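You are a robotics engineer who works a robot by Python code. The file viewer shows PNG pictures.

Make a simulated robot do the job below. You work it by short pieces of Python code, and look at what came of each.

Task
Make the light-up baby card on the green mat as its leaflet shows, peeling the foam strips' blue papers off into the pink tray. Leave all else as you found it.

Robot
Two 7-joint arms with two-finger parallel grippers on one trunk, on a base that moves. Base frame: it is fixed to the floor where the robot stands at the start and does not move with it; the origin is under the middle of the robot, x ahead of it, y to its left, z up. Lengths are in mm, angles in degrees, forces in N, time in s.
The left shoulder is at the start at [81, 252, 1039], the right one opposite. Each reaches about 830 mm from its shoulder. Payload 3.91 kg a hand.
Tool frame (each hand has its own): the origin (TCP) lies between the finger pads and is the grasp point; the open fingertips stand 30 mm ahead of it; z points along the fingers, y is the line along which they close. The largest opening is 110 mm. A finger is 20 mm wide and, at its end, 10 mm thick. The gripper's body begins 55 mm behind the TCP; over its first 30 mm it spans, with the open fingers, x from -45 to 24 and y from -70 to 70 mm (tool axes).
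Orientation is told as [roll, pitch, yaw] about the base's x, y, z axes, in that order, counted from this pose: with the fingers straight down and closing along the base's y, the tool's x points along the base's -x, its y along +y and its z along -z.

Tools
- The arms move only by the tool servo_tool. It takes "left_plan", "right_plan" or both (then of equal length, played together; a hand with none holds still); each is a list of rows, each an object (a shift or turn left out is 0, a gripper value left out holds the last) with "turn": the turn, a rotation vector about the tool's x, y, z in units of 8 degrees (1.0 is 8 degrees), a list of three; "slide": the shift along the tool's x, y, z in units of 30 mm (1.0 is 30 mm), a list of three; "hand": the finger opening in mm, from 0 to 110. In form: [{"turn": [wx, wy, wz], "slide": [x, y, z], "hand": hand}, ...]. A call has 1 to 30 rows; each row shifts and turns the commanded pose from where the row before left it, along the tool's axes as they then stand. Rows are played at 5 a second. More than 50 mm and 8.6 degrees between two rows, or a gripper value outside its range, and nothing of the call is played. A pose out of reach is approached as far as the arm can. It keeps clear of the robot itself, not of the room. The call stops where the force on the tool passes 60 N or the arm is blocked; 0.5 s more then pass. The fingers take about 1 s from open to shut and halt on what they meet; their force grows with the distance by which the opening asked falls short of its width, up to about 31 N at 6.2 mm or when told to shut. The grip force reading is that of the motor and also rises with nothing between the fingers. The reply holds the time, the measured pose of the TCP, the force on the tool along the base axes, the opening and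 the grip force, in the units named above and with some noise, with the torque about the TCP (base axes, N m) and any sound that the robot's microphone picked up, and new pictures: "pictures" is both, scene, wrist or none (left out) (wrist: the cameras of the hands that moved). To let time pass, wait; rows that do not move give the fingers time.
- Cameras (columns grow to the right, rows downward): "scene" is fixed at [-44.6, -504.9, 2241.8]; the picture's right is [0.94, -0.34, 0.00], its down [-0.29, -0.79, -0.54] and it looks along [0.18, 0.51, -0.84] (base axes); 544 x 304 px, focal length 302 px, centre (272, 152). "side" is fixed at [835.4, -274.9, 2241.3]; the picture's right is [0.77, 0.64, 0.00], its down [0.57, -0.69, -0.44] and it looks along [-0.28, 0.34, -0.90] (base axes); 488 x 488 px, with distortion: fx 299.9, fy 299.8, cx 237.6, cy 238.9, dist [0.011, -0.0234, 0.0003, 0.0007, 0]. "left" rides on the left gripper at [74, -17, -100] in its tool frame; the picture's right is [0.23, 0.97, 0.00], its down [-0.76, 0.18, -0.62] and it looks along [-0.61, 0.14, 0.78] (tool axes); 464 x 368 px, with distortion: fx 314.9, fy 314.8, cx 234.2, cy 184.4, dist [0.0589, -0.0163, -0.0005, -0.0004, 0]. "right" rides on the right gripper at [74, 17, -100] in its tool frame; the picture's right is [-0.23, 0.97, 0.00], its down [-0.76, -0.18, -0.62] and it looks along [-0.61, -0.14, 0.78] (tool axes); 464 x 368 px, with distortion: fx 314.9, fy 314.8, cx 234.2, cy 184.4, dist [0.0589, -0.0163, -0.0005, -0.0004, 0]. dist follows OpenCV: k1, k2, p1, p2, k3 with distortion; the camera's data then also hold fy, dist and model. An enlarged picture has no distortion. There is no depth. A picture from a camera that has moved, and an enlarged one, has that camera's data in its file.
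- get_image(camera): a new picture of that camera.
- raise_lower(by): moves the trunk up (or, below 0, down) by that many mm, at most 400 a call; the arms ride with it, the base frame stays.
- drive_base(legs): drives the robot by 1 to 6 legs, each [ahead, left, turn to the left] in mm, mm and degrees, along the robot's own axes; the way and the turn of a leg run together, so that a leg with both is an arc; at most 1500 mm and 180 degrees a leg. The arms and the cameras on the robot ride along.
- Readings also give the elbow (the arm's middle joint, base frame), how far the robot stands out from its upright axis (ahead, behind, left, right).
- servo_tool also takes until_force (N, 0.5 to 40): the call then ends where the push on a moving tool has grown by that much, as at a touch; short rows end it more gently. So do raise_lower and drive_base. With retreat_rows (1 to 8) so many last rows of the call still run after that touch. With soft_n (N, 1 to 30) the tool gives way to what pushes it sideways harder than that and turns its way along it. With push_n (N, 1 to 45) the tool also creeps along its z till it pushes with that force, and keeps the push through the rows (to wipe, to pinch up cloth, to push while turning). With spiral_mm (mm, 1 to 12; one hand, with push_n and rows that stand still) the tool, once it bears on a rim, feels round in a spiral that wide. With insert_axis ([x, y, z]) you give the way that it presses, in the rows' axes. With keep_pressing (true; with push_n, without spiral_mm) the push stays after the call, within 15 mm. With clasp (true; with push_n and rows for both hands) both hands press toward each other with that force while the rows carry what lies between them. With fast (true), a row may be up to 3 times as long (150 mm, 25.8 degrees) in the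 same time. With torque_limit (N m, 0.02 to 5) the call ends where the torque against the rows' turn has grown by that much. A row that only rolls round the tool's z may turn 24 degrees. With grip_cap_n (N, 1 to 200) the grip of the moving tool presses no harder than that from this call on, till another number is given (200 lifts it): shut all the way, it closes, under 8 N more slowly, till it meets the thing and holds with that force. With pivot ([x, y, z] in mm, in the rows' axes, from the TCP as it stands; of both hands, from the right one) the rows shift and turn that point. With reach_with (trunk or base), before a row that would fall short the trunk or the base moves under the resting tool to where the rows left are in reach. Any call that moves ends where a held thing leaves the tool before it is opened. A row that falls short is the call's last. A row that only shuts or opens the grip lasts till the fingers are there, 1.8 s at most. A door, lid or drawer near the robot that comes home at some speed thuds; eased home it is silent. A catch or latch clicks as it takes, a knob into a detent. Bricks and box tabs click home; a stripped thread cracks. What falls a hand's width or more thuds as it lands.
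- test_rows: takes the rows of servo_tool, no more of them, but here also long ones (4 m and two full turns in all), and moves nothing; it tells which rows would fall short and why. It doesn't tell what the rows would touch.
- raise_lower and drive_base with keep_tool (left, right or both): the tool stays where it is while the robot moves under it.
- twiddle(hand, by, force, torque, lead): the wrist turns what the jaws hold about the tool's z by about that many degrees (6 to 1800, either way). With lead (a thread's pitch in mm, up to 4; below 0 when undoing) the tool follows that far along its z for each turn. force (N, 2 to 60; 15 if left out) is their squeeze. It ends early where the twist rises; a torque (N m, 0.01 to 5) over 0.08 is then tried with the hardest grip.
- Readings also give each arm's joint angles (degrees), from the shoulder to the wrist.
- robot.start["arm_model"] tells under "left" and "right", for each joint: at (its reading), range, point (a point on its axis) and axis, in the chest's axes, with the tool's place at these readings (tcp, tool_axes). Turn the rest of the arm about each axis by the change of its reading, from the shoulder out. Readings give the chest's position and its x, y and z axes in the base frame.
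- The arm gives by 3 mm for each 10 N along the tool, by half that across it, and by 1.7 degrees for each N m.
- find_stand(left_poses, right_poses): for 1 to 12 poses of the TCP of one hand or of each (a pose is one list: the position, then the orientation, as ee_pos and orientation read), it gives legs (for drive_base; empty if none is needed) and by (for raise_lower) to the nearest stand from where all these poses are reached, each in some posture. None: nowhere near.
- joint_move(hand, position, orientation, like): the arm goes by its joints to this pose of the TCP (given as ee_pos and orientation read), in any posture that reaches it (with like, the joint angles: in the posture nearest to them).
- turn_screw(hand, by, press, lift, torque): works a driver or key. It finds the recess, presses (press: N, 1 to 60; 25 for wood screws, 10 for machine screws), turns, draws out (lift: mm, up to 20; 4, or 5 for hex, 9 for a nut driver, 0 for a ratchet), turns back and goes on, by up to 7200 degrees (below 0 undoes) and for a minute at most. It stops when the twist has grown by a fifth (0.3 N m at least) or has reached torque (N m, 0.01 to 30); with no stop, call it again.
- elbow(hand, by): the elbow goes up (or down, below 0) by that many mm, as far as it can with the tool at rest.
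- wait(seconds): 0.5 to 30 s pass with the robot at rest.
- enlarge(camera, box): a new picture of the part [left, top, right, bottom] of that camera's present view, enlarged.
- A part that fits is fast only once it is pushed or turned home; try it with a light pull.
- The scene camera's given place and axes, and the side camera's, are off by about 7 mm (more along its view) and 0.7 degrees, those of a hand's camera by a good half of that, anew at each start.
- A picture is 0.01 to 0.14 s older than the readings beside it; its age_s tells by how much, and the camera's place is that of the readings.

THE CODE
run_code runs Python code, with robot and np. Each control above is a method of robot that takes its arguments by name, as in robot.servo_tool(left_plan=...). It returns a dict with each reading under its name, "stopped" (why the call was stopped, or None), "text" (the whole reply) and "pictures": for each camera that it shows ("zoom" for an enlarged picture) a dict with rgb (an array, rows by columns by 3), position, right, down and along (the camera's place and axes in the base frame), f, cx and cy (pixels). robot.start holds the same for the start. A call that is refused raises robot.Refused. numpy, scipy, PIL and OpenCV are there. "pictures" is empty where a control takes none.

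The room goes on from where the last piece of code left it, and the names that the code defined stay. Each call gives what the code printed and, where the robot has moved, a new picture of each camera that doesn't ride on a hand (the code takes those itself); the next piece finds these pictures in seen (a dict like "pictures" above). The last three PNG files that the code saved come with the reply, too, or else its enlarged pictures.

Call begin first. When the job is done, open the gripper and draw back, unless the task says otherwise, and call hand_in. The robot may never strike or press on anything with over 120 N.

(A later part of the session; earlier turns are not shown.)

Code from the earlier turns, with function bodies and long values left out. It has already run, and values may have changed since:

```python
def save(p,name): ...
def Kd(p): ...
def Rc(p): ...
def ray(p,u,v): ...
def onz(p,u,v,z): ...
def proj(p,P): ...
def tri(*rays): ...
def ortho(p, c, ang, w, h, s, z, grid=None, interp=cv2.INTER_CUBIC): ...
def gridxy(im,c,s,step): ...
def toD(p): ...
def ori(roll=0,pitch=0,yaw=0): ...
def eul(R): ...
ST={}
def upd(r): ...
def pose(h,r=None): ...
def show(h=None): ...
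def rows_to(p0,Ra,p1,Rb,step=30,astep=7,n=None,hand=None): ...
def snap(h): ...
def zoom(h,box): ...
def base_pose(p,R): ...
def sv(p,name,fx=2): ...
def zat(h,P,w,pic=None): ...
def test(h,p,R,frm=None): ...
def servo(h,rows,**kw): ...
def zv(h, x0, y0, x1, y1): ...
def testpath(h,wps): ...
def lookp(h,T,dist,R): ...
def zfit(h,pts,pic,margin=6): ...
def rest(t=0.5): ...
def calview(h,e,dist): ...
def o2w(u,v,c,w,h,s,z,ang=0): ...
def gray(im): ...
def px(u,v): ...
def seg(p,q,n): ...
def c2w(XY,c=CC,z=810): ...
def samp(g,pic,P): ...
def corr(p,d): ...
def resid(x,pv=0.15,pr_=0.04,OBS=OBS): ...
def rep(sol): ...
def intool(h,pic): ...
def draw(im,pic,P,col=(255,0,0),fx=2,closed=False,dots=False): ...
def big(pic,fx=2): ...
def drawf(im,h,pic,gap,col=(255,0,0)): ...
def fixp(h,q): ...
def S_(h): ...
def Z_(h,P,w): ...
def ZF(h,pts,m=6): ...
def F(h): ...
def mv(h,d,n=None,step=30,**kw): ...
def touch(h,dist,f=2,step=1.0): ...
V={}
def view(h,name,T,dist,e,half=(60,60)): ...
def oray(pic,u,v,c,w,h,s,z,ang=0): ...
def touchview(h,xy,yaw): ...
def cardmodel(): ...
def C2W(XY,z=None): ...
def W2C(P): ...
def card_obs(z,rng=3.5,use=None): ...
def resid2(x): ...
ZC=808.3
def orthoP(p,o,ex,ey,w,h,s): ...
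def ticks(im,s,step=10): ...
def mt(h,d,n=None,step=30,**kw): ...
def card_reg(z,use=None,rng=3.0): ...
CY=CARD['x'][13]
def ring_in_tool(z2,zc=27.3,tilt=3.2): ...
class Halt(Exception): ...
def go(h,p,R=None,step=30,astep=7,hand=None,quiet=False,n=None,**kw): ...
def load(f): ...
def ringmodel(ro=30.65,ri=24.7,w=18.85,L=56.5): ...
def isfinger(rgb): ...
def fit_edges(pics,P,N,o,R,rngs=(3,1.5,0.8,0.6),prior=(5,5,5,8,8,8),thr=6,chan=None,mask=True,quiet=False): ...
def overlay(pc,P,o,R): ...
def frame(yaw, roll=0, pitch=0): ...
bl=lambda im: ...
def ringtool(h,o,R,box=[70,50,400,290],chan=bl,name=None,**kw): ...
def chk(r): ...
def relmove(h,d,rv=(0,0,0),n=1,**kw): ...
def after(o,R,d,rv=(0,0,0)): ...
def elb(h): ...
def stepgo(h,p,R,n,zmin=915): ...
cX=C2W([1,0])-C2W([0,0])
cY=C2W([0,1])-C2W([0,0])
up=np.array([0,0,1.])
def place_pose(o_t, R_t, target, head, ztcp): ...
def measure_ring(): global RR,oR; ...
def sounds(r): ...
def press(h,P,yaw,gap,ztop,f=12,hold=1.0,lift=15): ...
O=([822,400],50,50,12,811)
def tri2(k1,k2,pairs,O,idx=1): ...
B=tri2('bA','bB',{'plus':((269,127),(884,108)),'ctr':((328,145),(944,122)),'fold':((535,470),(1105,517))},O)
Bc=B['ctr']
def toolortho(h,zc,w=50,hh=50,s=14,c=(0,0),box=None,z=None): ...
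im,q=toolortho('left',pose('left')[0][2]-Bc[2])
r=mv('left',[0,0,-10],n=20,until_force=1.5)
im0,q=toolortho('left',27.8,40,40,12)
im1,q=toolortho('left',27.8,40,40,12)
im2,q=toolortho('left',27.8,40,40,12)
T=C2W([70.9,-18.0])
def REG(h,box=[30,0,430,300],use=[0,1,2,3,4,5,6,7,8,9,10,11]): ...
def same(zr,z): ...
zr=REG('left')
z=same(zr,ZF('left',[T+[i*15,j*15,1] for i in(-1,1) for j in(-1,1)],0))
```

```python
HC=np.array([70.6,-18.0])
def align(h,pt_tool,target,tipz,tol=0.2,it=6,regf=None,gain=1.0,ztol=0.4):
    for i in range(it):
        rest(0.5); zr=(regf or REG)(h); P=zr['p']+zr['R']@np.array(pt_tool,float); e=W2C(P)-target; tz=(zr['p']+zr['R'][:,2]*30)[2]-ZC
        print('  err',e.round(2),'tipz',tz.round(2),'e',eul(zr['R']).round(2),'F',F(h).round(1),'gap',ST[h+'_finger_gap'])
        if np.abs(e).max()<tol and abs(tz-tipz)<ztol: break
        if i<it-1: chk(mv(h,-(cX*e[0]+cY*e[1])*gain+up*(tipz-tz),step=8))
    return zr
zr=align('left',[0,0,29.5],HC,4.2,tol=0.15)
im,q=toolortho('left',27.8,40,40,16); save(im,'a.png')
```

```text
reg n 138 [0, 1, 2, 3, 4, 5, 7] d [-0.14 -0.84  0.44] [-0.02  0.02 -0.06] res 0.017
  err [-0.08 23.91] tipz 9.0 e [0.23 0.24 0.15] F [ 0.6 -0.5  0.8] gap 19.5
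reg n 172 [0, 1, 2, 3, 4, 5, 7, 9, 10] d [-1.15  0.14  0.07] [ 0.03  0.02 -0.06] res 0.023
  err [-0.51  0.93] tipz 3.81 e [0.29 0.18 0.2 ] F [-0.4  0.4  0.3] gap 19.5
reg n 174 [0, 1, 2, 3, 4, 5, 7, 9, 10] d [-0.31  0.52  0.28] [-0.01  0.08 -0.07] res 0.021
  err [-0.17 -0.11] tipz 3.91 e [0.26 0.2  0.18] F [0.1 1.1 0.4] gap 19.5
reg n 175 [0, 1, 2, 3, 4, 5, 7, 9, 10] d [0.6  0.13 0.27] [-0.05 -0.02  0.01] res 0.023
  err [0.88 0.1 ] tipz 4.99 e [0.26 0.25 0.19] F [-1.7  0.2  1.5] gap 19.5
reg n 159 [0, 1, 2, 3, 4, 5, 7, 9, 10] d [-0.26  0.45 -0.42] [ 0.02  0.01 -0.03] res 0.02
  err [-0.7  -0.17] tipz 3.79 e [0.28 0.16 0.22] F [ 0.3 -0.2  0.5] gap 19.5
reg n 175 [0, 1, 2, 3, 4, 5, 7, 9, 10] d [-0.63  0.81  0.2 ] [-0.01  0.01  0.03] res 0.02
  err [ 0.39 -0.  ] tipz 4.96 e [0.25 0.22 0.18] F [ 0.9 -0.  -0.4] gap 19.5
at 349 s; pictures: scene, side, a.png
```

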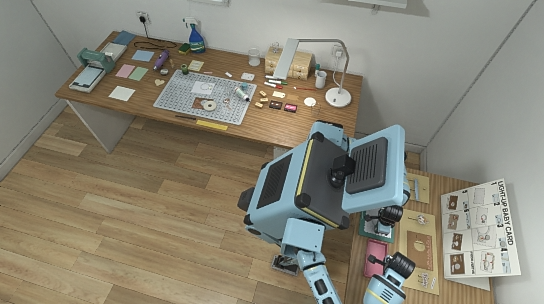

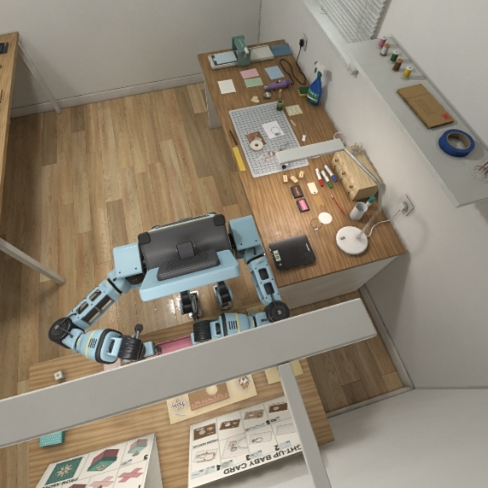

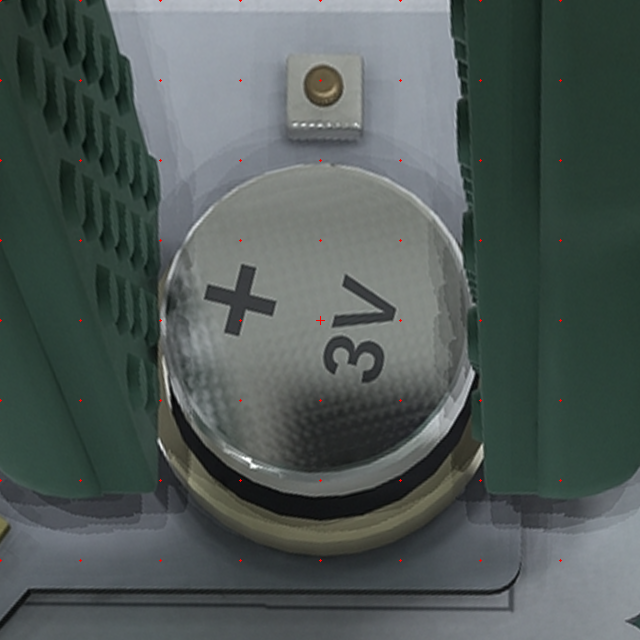

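```python
zr=align('left',[0,0,29.5],HC,3.2,tol=0.2,it=10,gain=0.5,ztol=0.45)
im,q=toolortho('left',27.8,40,40,16); save(im,'a.png')
```

```text
reg n 174 [0, 1, 2, 3, 4, 5, 7, 9, 10] d [-0.63  0.77  0.26] [-0.02  0.01  0.03] res 0.022
  err [0.3  0.05] tipz 4.91 e [0.25 0.22 0.2 ] F [-0.5 -0.2  0. ] gap 19.5
reg n 165 [0, 1, 2, 3, 4, 5, 7, 9, 10] d [-0.07 -0.17  0.15] [-0.01 -0.06 -0.1 ] res 0.019
  err [0.25 0.09] tipz 2.76 e [0.29 0.19 0.22] F [ 1.  -0.2  0. ] gap 19.5
reg n 173 [0, 1, 2, 3, 4, 5, 7, 9, 10] d [-0.07 -0.17  0.18] [-0.01 -0.05 -0.1 ] res 0.02
  err [0.27 0.1 ] tipz 2.8 e [0.3  0.18 0.21] F [-0.4 -0.4 -0.3] gap 19.5
reg n 176 [0, 1, 2, 3, 4, 5, 7, 9, 10] d [-0.69  1.07  0.37] [-0.01  0.03 -0.03] res 0.02
  err [0.27 0.07] tipz 3.84 e [0.27 0.18 0.19] F [ 0.  -1.6 -0.1] gap 19.5
reg n 174 [0, 1, 2, 3, 4, 5, 7, 9, 10] d [1.11 0.33 0.36] [-0.01 -0.05 -0.03] res 0.021
  err [0.31 0.07] tipz 2.72 e [0.3  0.15 0.21] F [0.7 0.4 0.1] gap 19.5
reg n 159 [0, 1, 2, 3, 4, 5, 7, 10] d [ 0.37 -0.27  1.07] [-0.01 -0.03 -0.05] res 0.024
  err [0.27 0.08] tipz 3.7 e [0.29 0.18 0.19] F [-0.4 -0.1 -1. ] gap 19.5
reg n 171 [0, 1, 2, 3, 4, 5, 7, 9, 10] d [-0.16  0.19  0.65] [-0.02 -0.02 -0.1 ] res 0.027
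  err [-0.72 -0.19] tipz 2.68 e [0.32 0.18 0.21] F [-0.4  1.2 -0.1] gap 19.5
reg n 176 [0, 1, 2, 3, 4, 5, 7, 9, 10] d [0.64 0.41 0.33] [-0.03  0.01 -0.03] res 0.023
  err [ 0.33 -0.02] tipz 3.85 e [0.26 0.19 0.19] F [ 1.3 -0.2  0. ] gap 19.5
reg n 166 [0, 1, 2, 3, 4, 5, 7, 9, 10] d [0.42 0.45 0.72] [-0.03  0.02 -0.04] res 0.022
  err [ 0.29 -0.03] tipz 2.81 e [0.24 0.21 0.17] F [-0.5  0.  -0.1] gap 19.5
reg n 170 [0, 1, 2, 3, 4, 5, 7, 9, 10] d [0.43 0.45 0.75] [-0.03  0.02 -0.04] res 0.022
  err [ 0.29 -0.01] tipz 2.84 e [0.24 0.2  0.17] F [-1.   0.3  0.3] gap 19.5
at 358 s; pictures: scene, side, a.png
```

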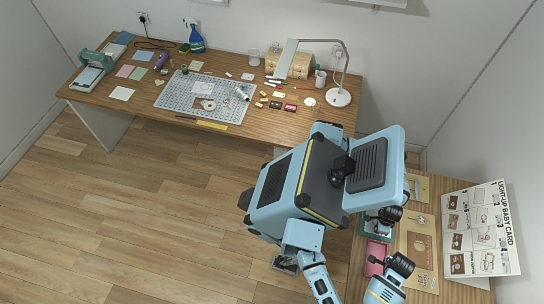

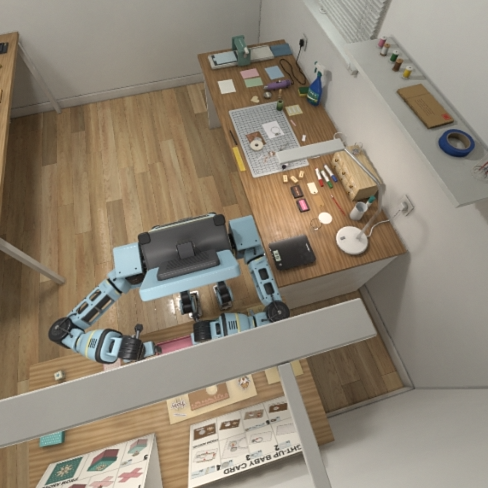

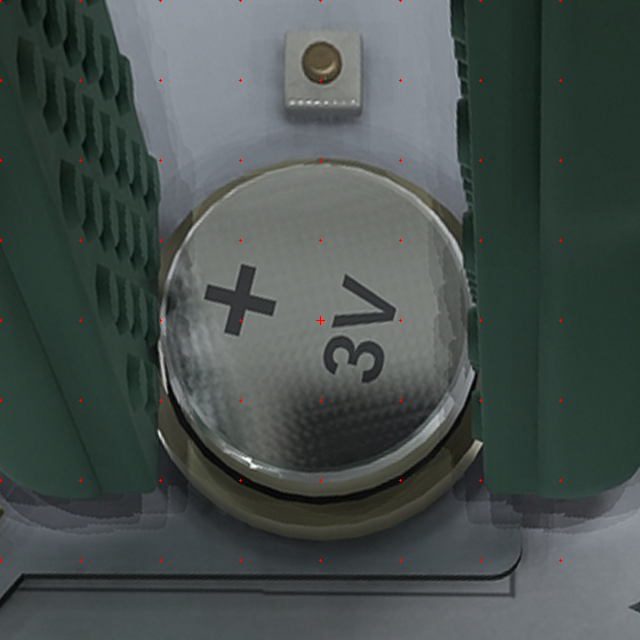

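```python
r=servo('left',[{'hand':23},{'hand':26}]); print(sounds(r)); rest(0.5)
im0,q=toolortho('left',29.8,40,40,16)
mv('left',[0,0,15],n=3); servo('left',[{'hand':60}]); rest(0.5)
zr=REG('left'); z=same(zr,ZF('left',[T+[i*16,j*16,1] for i in(-1,1) for j in(-1,1)],0))
save(np.hstack([im0,ticks(ortho(z,C2W(HC),CY,40,40,16,ZC+3.3),16,5)]),'a.png')
```

```text
[]
reg n 181 [0, 1, 2, 3, 4, 5, 7, 9, 10] d [ 0.03 -0.12  0.65] [-0.04  0.   -0.02] res 0.021
at 362 s; pictures: scene, side, a.png
```

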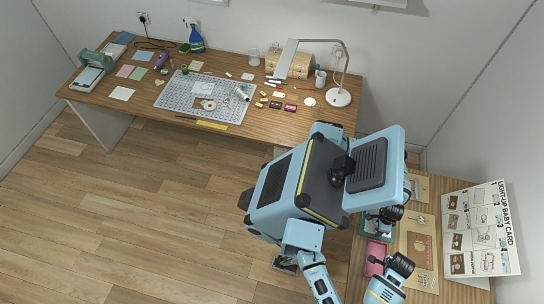

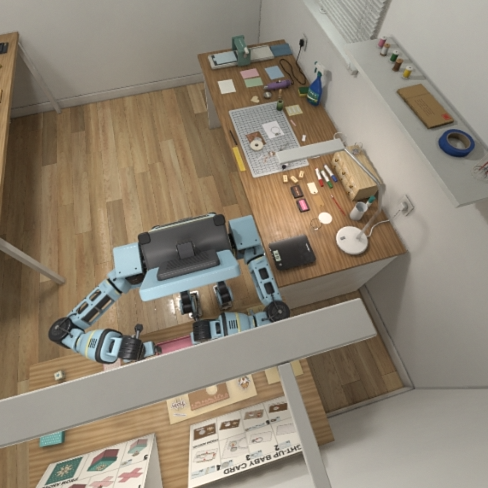

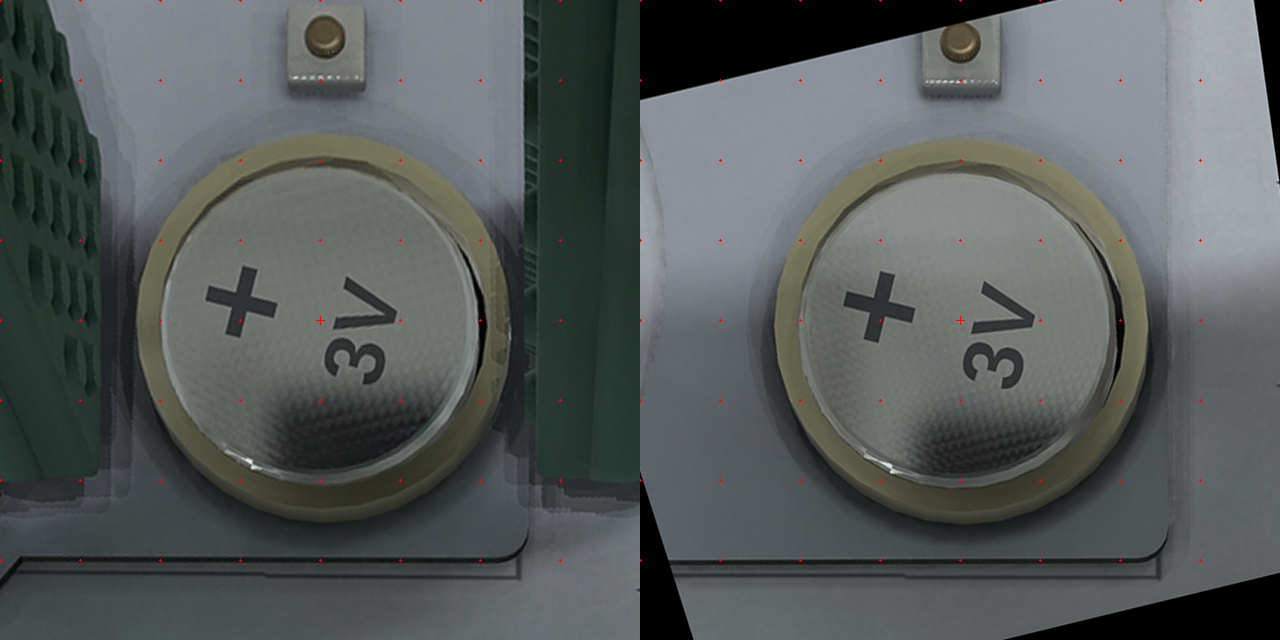

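```python
servo('left',[{'hand':1}],grip_cap_n=200)
press('left',C2W(HC),CY,1,ZC+3.3,f=16)
servo('left',[{'hand':80}])
go('left',C2W(HC)+[-45,0,70],ori(0,-25,0)); rest(0.5)
z=ZF('left',[T+[i*20,j*20,1] for i in(-1,1) for j in(-1,1)],0); sv(z,'a.png')
```

```text
press at [ 70.3 -17.7] touch z 3.3 tip z 3.0 F [ 2.5 -1.  11.1] []
left p [569.  167.1 877.6] e [ -0.1 -25.1   0.3] F [0.1 0.1 0.1] gap 79.6 gf 0.1 q [130.1, 5.6, -92.3, 127.2, -107.2, 98.0, -58.8] stop None
at 372 s; pictures: scene, side, a.png
```

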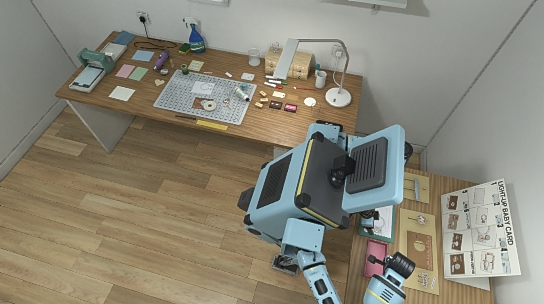

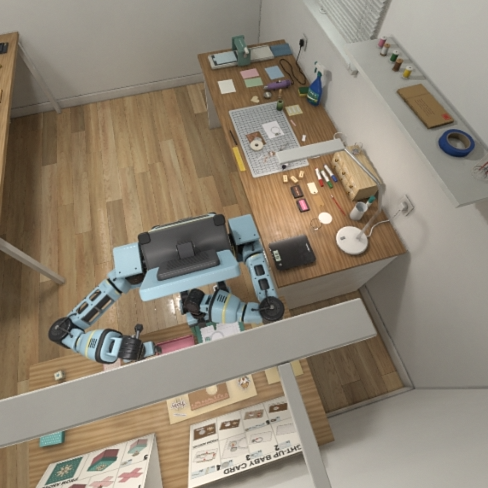

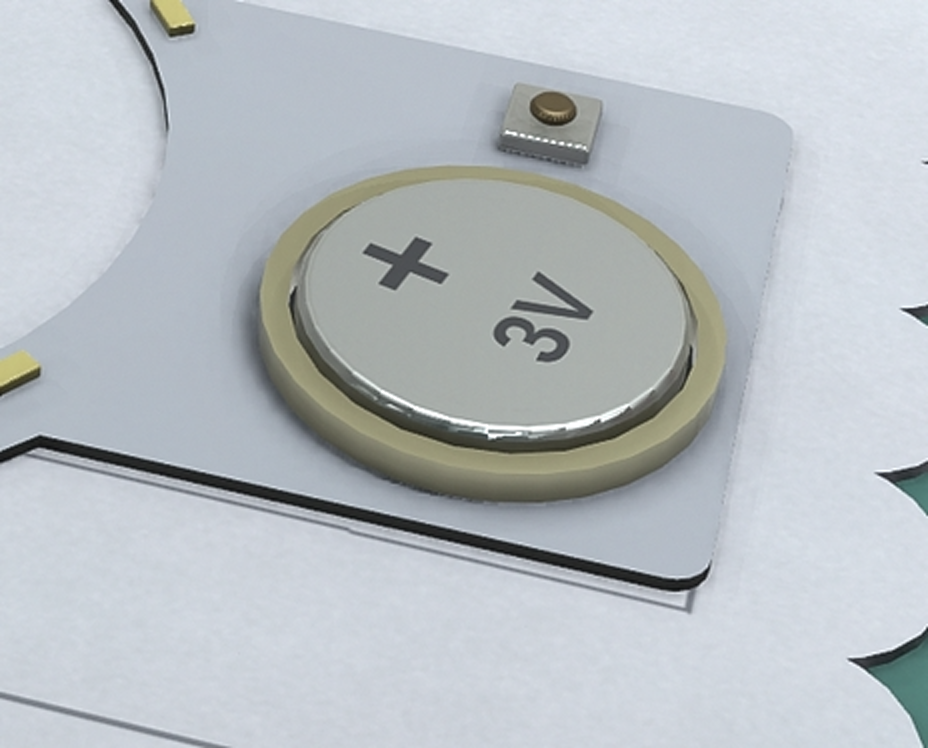

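```python
go('left',C2W([70.6,6.5])+[0,0,55],ori(),hand=1); servo('left',[{'hand':1}])
go('left',C2W([70.6,6.5])+[0,0,36],ori(),step=8)
r=mv('left',[0,0,-6],n=10,until_force=1.5); print(sounds(r)); r=mv('left',[0,0,-2],n=2); print(sounds(r)); rest(0.5); show('left')
a=zoom('left',[200,60,420,235])
r=mv('left',[0,0,15],n=2); print(sounds(r)); rest(0.5); b=zoom('left',[200,60,420,235])
save(np.hstack([big(a,1.5),big(b,1.5)]),'a.png')
```

```text
left p [637.8 167.9 863.6] e [ 0.3  0.2 -0. ] F [-0.7  0.1 -0.1] gap 0.0 gf 24.4 q [123.3, 11.0, -87.2, 103.7, -89.4, 93.1, -87.3] stop None
left p [637.8 167.8 844.7] e [ 0.3  0.  -0. ] F [-0.1  0.2 -0.2] gap 0.0 gf 24.2 q [121.7, 10.9, -88.7, 103.7, -91.6, 91.7, -87.2] stop None
[]
[]
left p [636.7 168.2 839. ] e [ 0.4 -0.1 -0.1] F [-1.6  2.2  4.2] gap 0.0 gf 23.7 q [121.2, 10.7, -89.2, 103.4, -92.1, 91.4, -87.4] stop None
[]
at 379 s; pictures: scene, side, a.png
```

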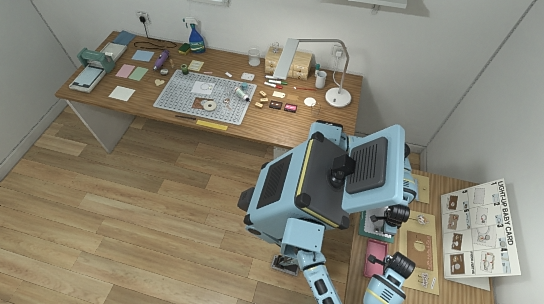

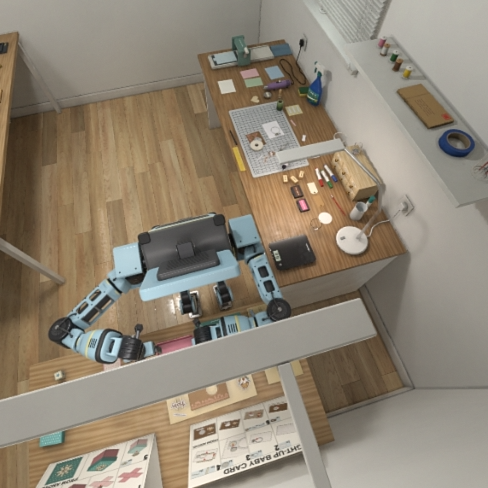

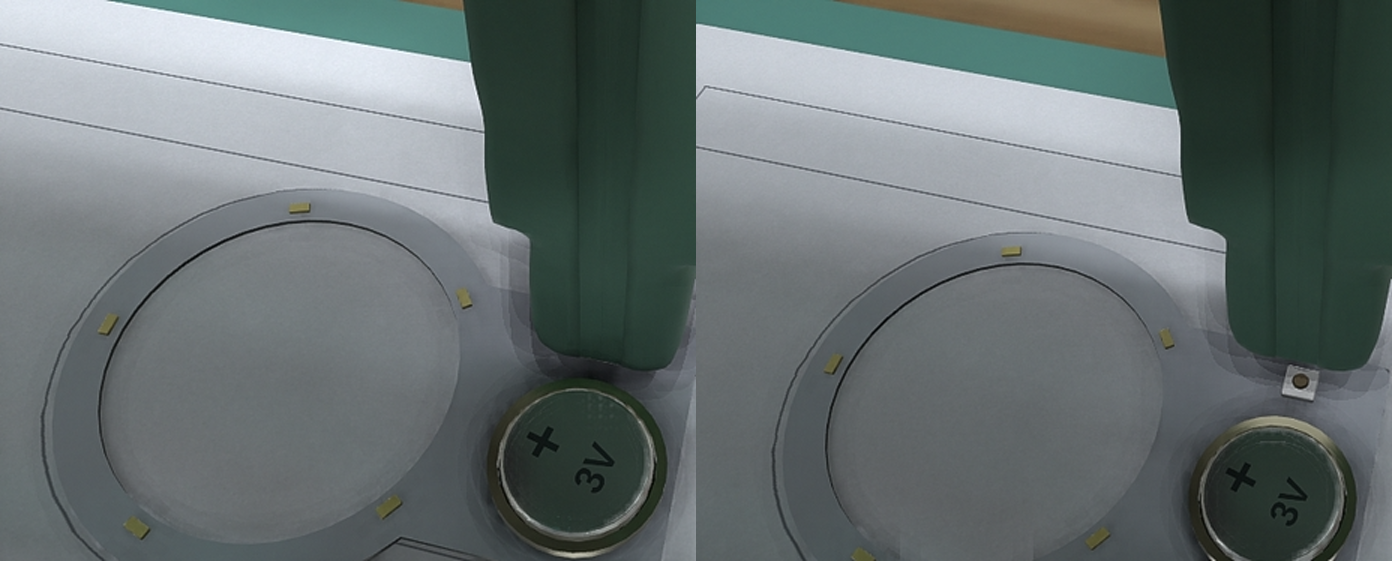

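```python
print({k:v for k,v in ST.items() if not k.startswith(('left_','right_','text'))})
servo('left',[{'hand':100}]); mv('left',[0,0,40])
view('left','sA',[590,405,810],220,(0,0,0),(45,25))
view('left','sB',[590,405,810],220,(0,0,90),(45,25))
view('left','lB',[620,515,810],260,(0,0,90),(80,20))
view('left','lA',[620,515,810],260,(0,0,0),(80,20))
O=([590,405],60,100,7,810)
save(np.hstack([ticks(ortho(V[k][1],O[0],0,*O[1:]),7) for k in('sA','sB')]),'a.png')
O2=([620,515],60,170,5,810)
save(np.hstack([ticks(ortho(V[k][1],O2[0],0,*O2[1:]),5) for k in('lA','lB')]),'b.png'); sv(V['sB'][1],'c.png')
```

```text
{'stopped': None, 't': 379.0, 'trunk travel left (down, up)': [-301.0, 214.0], 'robot x, y, heading': [279.6, 33.2, -35.4], 'stands out': [489.0, 316.0, 337.0, 599.0], 'chest position': [332.2, -2.3, 1050.3], 'chest axes': [[0.6818, -0.4786, -0.5532], [0.5745, 0.8185, 0.0], [0.4528, -0.3178, 0.833]], "right joints allow a turn about the tool's z of": [280.0, -60.0], "left joints allow a turn about the tool's z of": [80.0, -260.0], 'stopped in row 20 (right hand)': "the force on the tool changed by as much as was asked; the commanded pose now lies on the row's line, as far along as the tool got", 'stopped in row 14 (left hand)': "the force on the tool changed by as much as was asked; the commanded pose now lies on the row's line, as far along as the tool got", 'stopped in row 17 (left hand)': "the force on the tool changed by as much as was asked; the commanded pose now lies on the row's line, as far along as the tool got", 'stopped in row 17 (right hand)': "the force on the tool changed by as much as was asked; the commanded pose now lies on the row's line, as far along as the tool got", 'stopped in row 22 (left hand)': "the force on the tool changed by as much as was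 asked; the commanded pose now lies on the row's line, as far along as the tool got", 'stopped in row 4 (left hand)': 'the held thing left the tool; the commanded pose is now the measured one', 'the right forearm leant on something, up to 30 N': '', 'stops so far': 1, 'stopped in row 1 (right hand)': 'the arm was blocked (forearm on something outside); the commanded pose is now the measured one', 'right hand out of reach, approached as far as the arm can': 'row 1', 'stopped in row 14 (right hand)': "the force on the tool changed by as much as was asked; the commanded pose now lies on the row's line, as far along as the tool got", 'stopped in row 8 (right hand)': "the force on the tool changed by as much as was asked; the commanded pose now lies on the row's line, as far along as the tool got", 'stopped in row 18 (left hand)': "the force on the tool changed by as much as was asked; the commanded pose now lies on the row's line, as far along as the tool got", 'heard': 'snap', 'stopped in row 8 (left hand)': "the force on the tool changed by as much as was asked; the commanded pose now lies on the row's line, as far along as the tool got", 'stopped in row 10 (left hand)': "the force on the tool changed by as much as was asked; the commanded pose now lies on the row's line, as far along as the tool got"}
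left p [573.  401.  908.3] e [ 0.2 -0.1 -0.1] F [-0.4 -0.  -0.1] gap 99.9 gf 0.0 q [123.3, 55.3, -77.3, 137.2, -80.9, 98.6, -97.4] stop None
left p [595.7 386.6 909. ] e [-0.1  0.3 89.9] F [-0.8 -0.3 -0.1] gap 99.9 gf 0.1 q [129.0, 51.9, -83.1, 132.2, -80.1, 95.7, -9.1] stop None
left p [627.2 481.6 945.6] e [ 0.1  0.1 90. ] F [ 0.4 -0.1  0.5] gap 99.9 gf 0.0 q [130.7, 64.7, -80.3, 124.2, -78.0, 101.6, -28.7] stop None
left p [584.8 505.9 945.8] e [-0.1 -0.1  0.1] F [-0.2 -0.1 -0.1] gap 99.9 gf 0.1 q [126.5, 73.0, -73.5, 132.0, -76.2, 103.5, -119.2] stop None
at 392 s; pictures: scene, side, a.png, b.png, c.png
```

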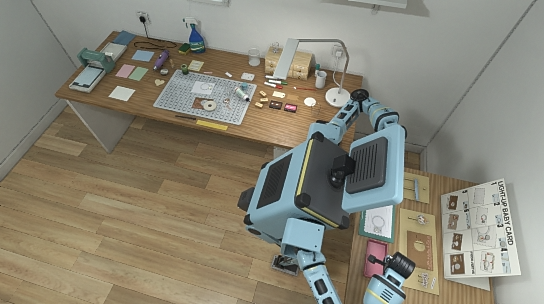

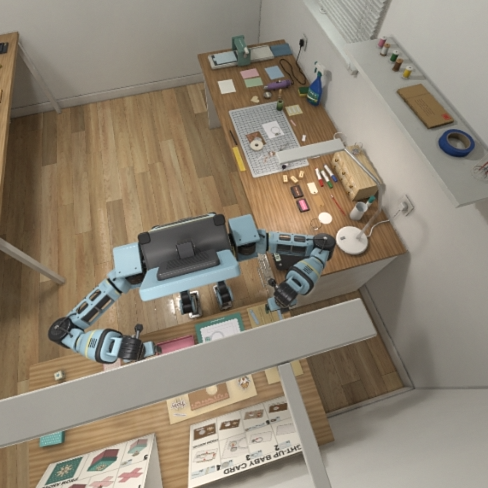

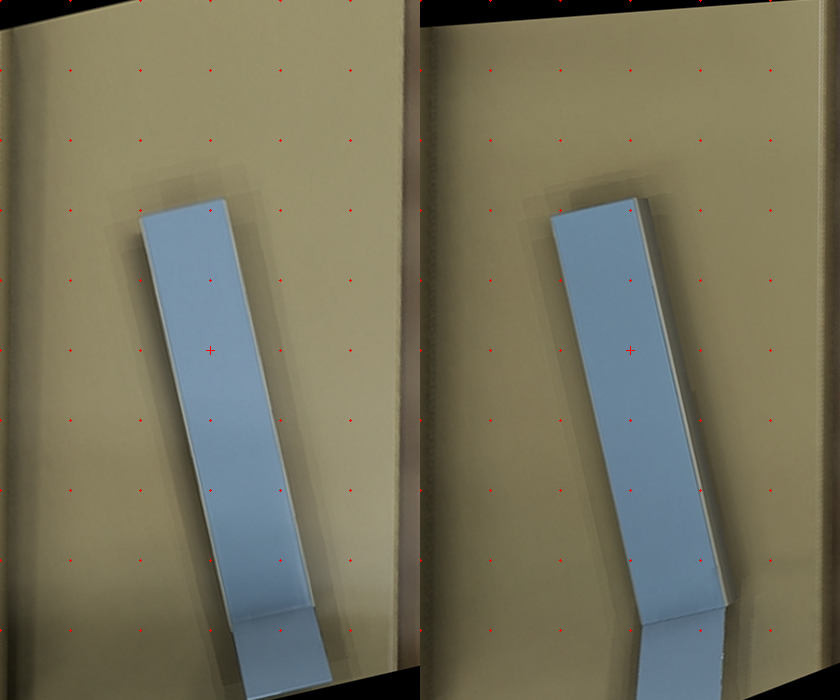

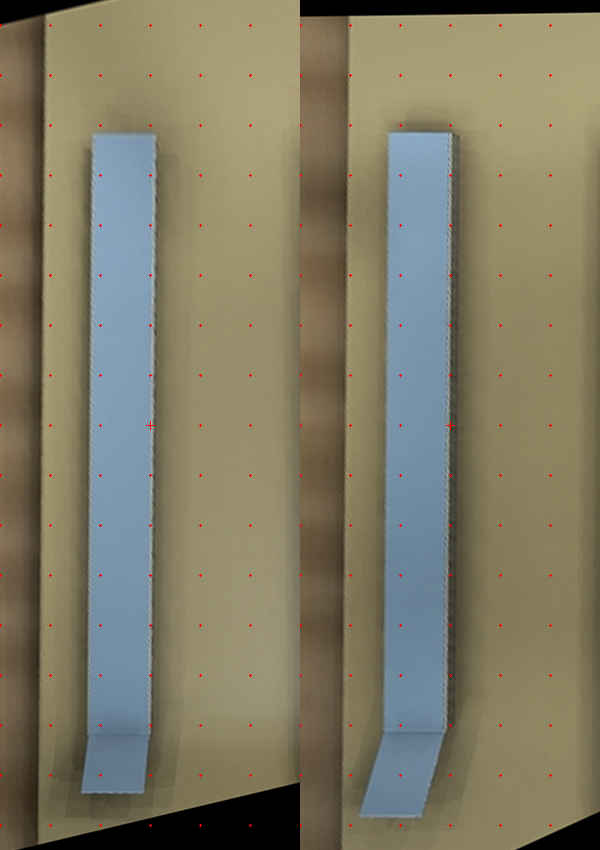

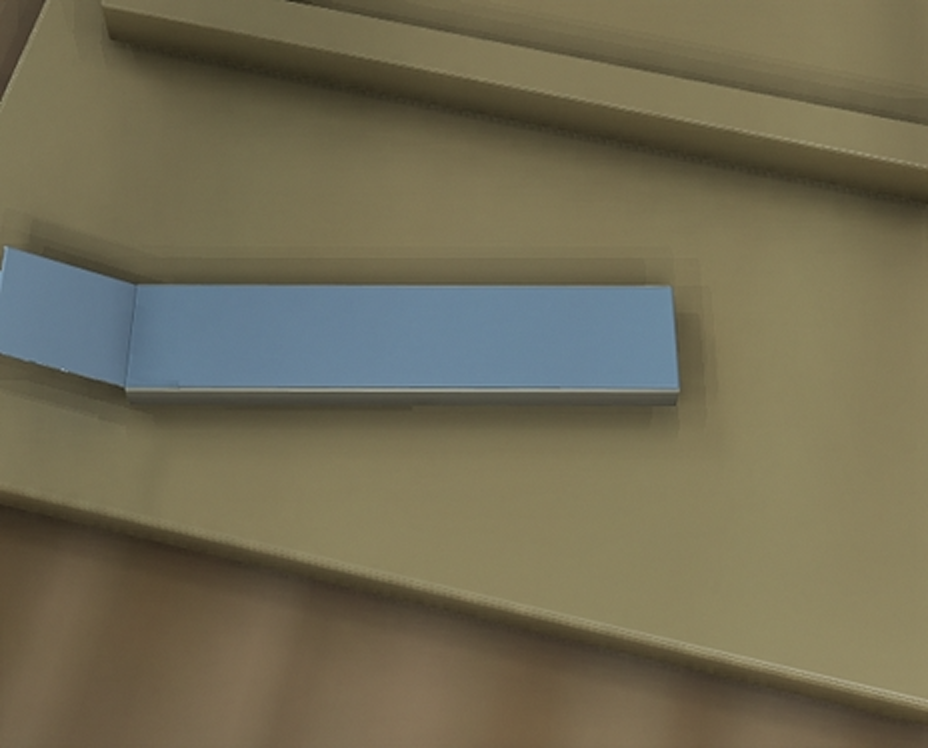

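```python
KNOWN=('t','trunk travel','robot x','stands out','chest','left_','right_','stops so far','stopped','text','pictures','left joints','right joints','taken')
def upd(r):
    ST.update({k:v for k,v in r.items() if k!='pictures'})
    for k,v in r.items():
        if k!='t' and not k.startswith(KNOWN[1:]): print('  !!',k,v,'t',r.get('t'))
    return r
def sounds(r): return []
def stripmodel(L,w=12.5):
    # origin: centre of the top face; +y toward the free end (no tab)
    P=[];N=[]
    for s in(-1,1):
        y=np.linspace(-L/2+2,L/2-2,int(L/2)); P.append(np.stack([y*0+s*w/2,y],1)); N.append(np.tile([s,0],(len(y),1)))
    x=np.linspace(-w/2+1.5,w/2-1.5,12); P.append(np.stack([x,x*0+L/2],1)); N.append(np.tile([0,1],(12,1)))
    P=np.vstack(P);N=np.vstack(N).astype(float); return np.c_[P,np.zeros(len(P))],np.c_[N,np.zeros(len(N))]
SM={60:stripmodel(60),120:stripmodel(120)}
ZB=806.4
so,sR=fit_edges([V['sA'][1],V['sB'][1]],*SM[60],[581,402.5,809.7],frame(12.5),chan=bl,prior=(3,3,2,.3,.3,3)); print(so,sR.round(3))
lo,lR=fit_edges([V['lA'][1],V['lB'][1]],*SM[120],[613,521,809.7],frame(-0.5),chan=bl,prior=(3,3,2,.3,.3,3)); print(lo,lR.round(3))
def heading(v): return np.degrees(np.arctan2(v[1],v[0]))
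def parttool(h,M,o,R,name=None,box=[110,0,360,290],prior=(3,3,.1,.1,.1,3),chan=bl,rngs=(2.5,1,0.6)):
    z=zoom(h,box); q=intool(h,z); o,R=fit_edges([q],*M,o,R,chan=chan,prior=prior,rngs=rngs)
    print('in tool',o.round(2),'yaw',np.degrees(np.arctan2(R[1,1],-R[0,1])).round(2))
    if name: save(overlay(q,M[0],o,R),name)
    return o,R
def hover_strip(h,o,Rp,L,off,ztop):
    G=o+Rp[:,1]*off; R=ori(0,0,heading(Rp[:,1]))
    go(h,[G[0],G[1],ztop+30+30],R,hand=20,quiet=True); servo(h,[{'hand':20}]) if abs(ST[h+'_finger_gap']-20)>1.5 else None
    go(h,[G[0],G[1],ztop+30+4],R,step=10); rest(0.5)
    s=S_(h); oo=o.copy(); oo[2]=ztop
    return parttool(h,SM[L],(oo-s['p'])@s['R'],s['R'].T@Rp,name='a.png')
o_t,R_t=hover_strip('left',so,sR,60,0,ZB+3.3)
```

```text
fit n [69, 72] res 0.053 v [-0.26  0.22  2.61 -0.03 -4.44  0.15]
[581.15805011 402.79737414 812.31387045] [[ 0.218  0.976 -0.016]
 [-0.973  0.219  0.076]
 [ 0.077 -0.001  0.997]]
fit n [120, 120] res 0.041 v [ 0.42 -0.    2.74  0.05 -2.97  0.  ]
[612.99433671 520.57891541 812.44449647] [[-0.009  1.    -0.   ]
 [-0.999 -0.009  0.052]
 [ 0.052  0.001  0.999]]
left p [580.  401.  843.5] e [ 0.  -0.1 12.6] F [0.7 0.2 0.1] gap 20.2 gf 0.0 q [116.8, 55.8, -84.1, 136.6, -92.3, 93.0, -86.9] stop None
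fit n [59] res 0.048 v [ 0.33 -0.6   0.01 -0.    0.02 -0.01]
in tool [ 0.15  1.49 34.39] yaw 0.13
at 395 s; pictures: scene, side, a.png
```

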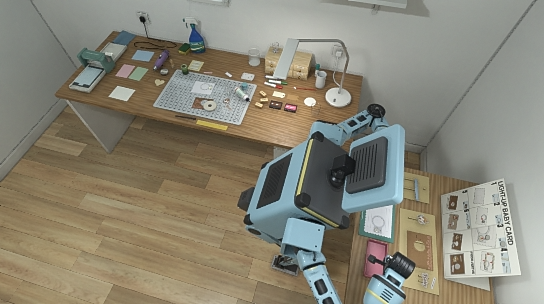

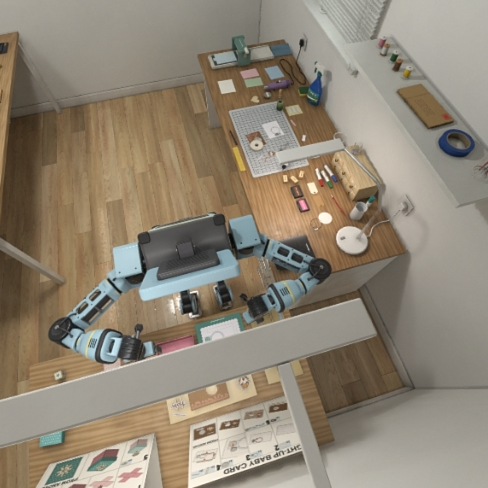

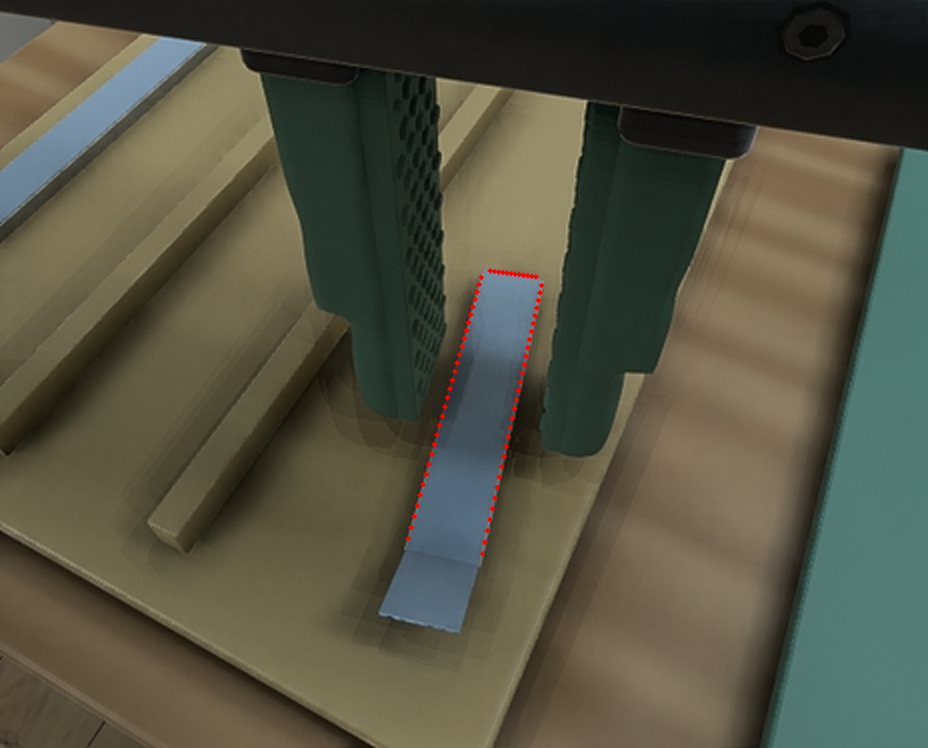

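```python
def grip_flat(h,close,cap=4,maxd=10,back=0.2):
    r=mv(h,[0,0,-maxd],n=int(maxd*2),until_force=1.5); rest(0.5)
    if not r['stopped']: raise Halt('no touch')
    print('touch z',(pose(h)[0][2]-30).round(1))
    if back: mv(h,[0,0,back])
    servo(h,[{'hand':close},{'hand':close}],grip_cap_n=cap); rest(0.6); show(h)
mt('left',[0,o_t[1],0]); grip_flat('left',6)
o_t[1]=0;o_t[2]=26.8
o_t,R_t=parttool('left',SM[60],o_t,R_t)
chk(mv('left',[0,0,8],n=3)); rest(1); show('left')
o_t,R_t=parttool('left',SM[60],o_t,R_t,name='a.png')
im,q=toolortho('left',26.8,40,100,8,c=(5,0)); save(im,'b.png')
```

```text
touch z 806.0
left p [580.6 403.2 836. ] e [ 0.  -0.2 12.6] F [-0.2 -0.3  1. ] gap 12.6 gf 3.2 q [116.9, 56.1, -85.9, 136.6, -93.6, 91.7, -87.1] stop None
fit n [29] res 0.06 v [-0.13  1.33  0.02 -0.01  0.01 -0.23]
in tool [-1.18  0.13 26.79] yaw -0.1
left p [582.1 402.8 843.6] e [ 0.  -0.2 12.6] F [-0.4  0.4 -0.1] gap 12.6 gf 3.0 q [117.7, 56.1, -85.1, 136.6, -92.2, 92.3, -87.0] stop None
fit n [27] res 0.062 v [ 0.12 -0.04  0.01 -0.    0.01 -0.13]
in tool [-1.14  0.01 26.77] yaw -0.22
at 405 s; pictures: scene, side, a.png, b.png
```

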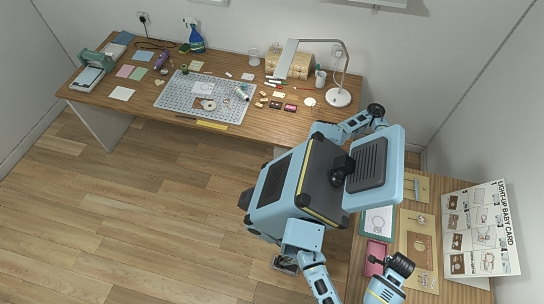

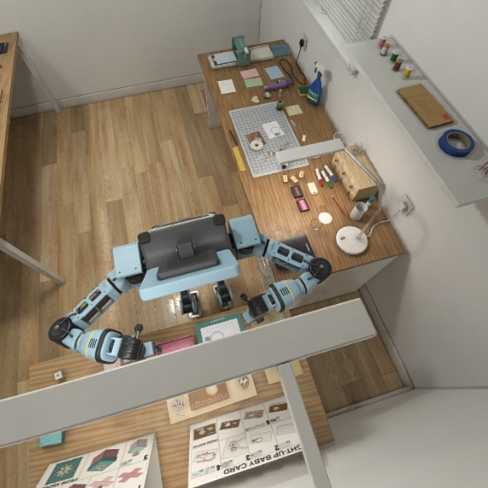

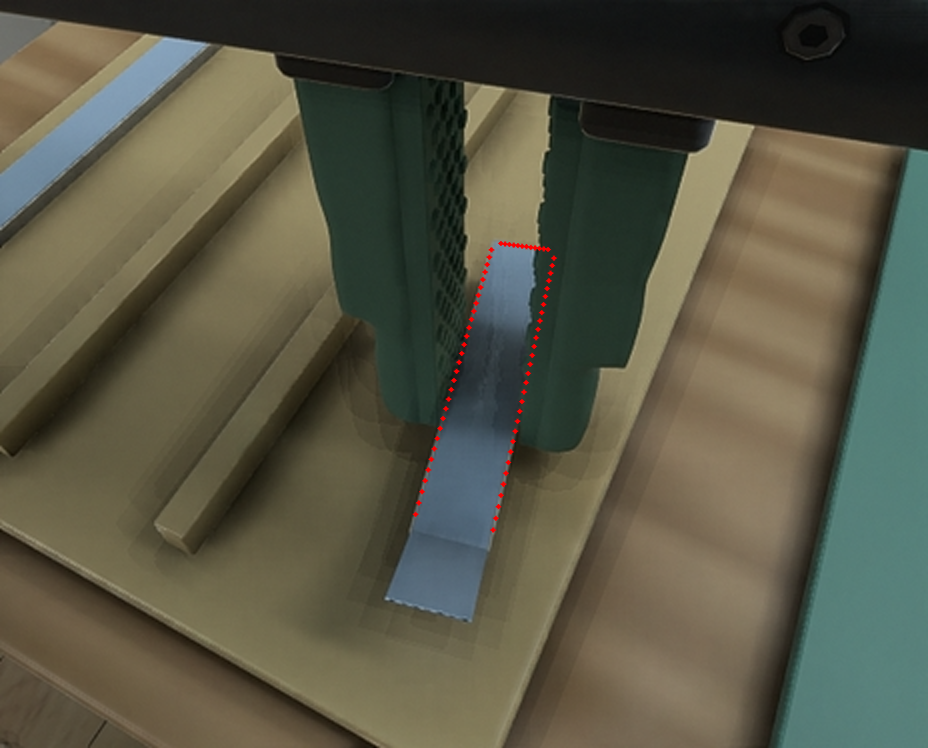

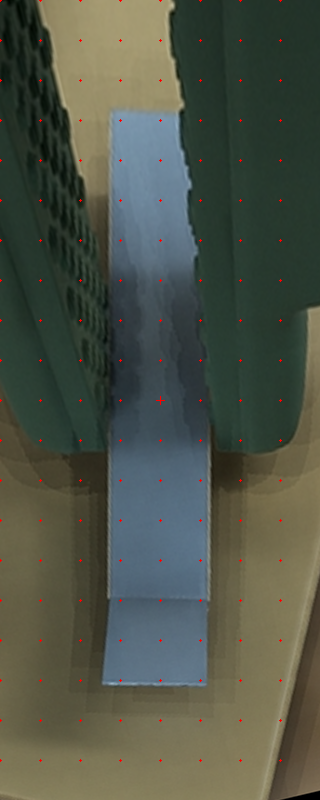

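```python
def carry(h,T,yaw,pt_tool,zc=862,step=12):
    R=ori(0,0,yaw); p=np.array(T,float)-R@np.array([pt_tool[0],pt_tool[1],0]); p0,_=pose(h)
    if p0[2]<zc: chk(mv(h,[0,0,zc-p0[2]],step=7))
    go(h,[p[0],p[1],zc],R,step=step,astep=5,quiet=True); return p,R
TS=np.array([-61.75,-13.45]); pt=[-0.7,0,28]
p,R=carry('left',C2W(TS),CY+0.1,pt)
go('left',[p[0],p[1],ZC+30+5],R,step=7)
zr=align('left',pt,TS,2.0,tol=0.45,it=5,gain=0.8,ztol=0.8)
im=big(zr); draw(im,zr,C2W(cardmodel()[0]),dots=True); save(im,'a.png')
```

```text
left p [618.2 299.5 844.6] e [-0.1  0.2 -0.4] F [ 0.1 -0.2 -0.3] gap 12.6 gf 3.5 q [117.9, 34.7, -85.5, 123.1, -92.8, 93.5, -92.1] stop None
reg n 128 [0, 1, 4, 5] d [ 0.36  0.01 -0.24] [-0.01 -0.    0.01] res 0.019
  err [0.82 0.43] tipz 6.62 e [-0.14  0.18 -0.37] F [ 0.1 -0.1 -0.2] gap 12.6
reg n 125 [0, 1, 4, 5] d [ 0.53  0.03 -0.3 ] [ 0.    0.   -0.02] res 0.019
  err [-1.27  0.59] tipz 2.25 e [-0.12  0.09 -0.35] F [0.6 0.  0.3] gap 12.6
reg n 125 [0, 1, 4, 5] d [0.08 0.02 0.1 ] [-0.01  0.01  0.03] res 0.021
  err [ 0.91 -0.08] tipz 2.22 e [-0.19  0.11 -0.41] F [-0.4  0.4  0.7] gap 12.6
reg n 125 [0, 1, 4, 5, 6] d [ 0.77 -0.93  0.43] [-0.02 -0.02 -0.  ] res 0.018
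  err [ 0.3  -0.47] tipz 1.34 e [-0.15  0.17 -0.36] F [-0.4 -0.4 -0.2] gap 12.6
reg n 124 [0, 1, 4, 5] d [0.58 0.03 0.1 ] [-0.02 -0.01  0.07] res 0.022
  err [-0.01  0.59] tipz 2.32 e [-0.17  0.15 -0.35] F [ 0.9  0.6 -0.6] gap 12.6
at 414 s; pictures: scene, side, a.png
```

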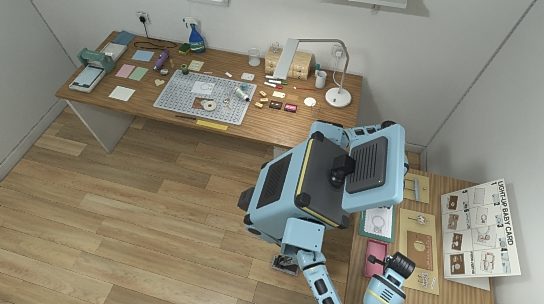

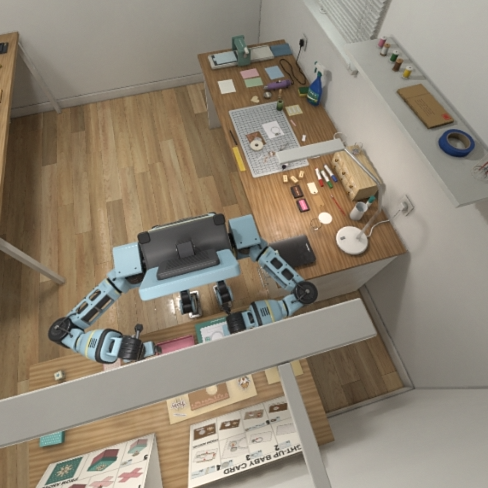

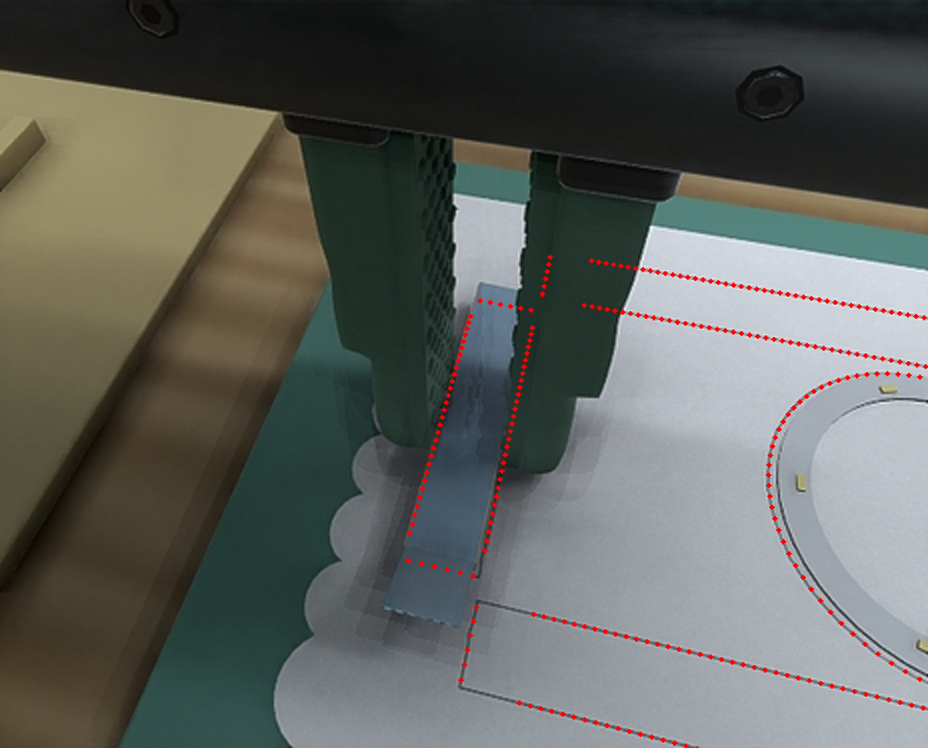

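```python
_cm=cardmodel
def cardmodel():
    P,N,I,segs=_cm(); m=~((I==15)&(N[:,0]>-0.6)); P,N,I=P[m],N[m],I[m]
    ex_=[]
    for p_,q_,i in segs:
        if i in(2,3,6,7,10,11):
            a_,b_=seg(np.array(p_),np.array(q_),18); P=np.vstack([P,a_]);N=np.vstack([N,b_]);I=np.append(I,[i]*18)
    return P,N,I,segs
USE=[0,1,2,3,4,5,6,7,15]
def REG(h,box=[0,0,400,300]): return card_reg(fixp(h,zoom(h,box)),use=USE)
zr=align('left',pt,TS,1.6,tol=0.45,it=6,gain=0.6,ztol=0.8)
im=big(zr); draw(im,zr,C2W(cardmodel()[0]),dots=True); save(im,'a.png')
```

```text
reg n 189 [0, 1, 4, 5, 6, 15] d [ 0.59 -0.09  0.23] [-0.01 -0.01  0.1 ] res 0.028
  err [0.05 0.55] tipz 2.4 e [-0.16  0.17 -0.38] F [0.2 0.1 0. ] gap 12.6
reg n 186 [0, 1, 4, 5, 6, 15] d [ 0.66 -0.05  0.21] [-0.02 -0.01  0.1 ] res 0.026
  err [0.07 0.55] tipz 2.38 e [-0.16  0.16 -0.38] F [-0.3  0.1 -0.6] gap 12.6
reg n 184 [0, 1, 4, 5, 6, 15] d [-0.38 -1.2   0.35] [ 0.01 -0.01 -0.07] res 0.019
  err [ 0.34 -0.44] tipz 1.38 e [-0.19  0.2  -0.41] F [ 0.2 -0.1 -0.4] gap 12.6
at 416 s; pictures: scene, side, a.png
```

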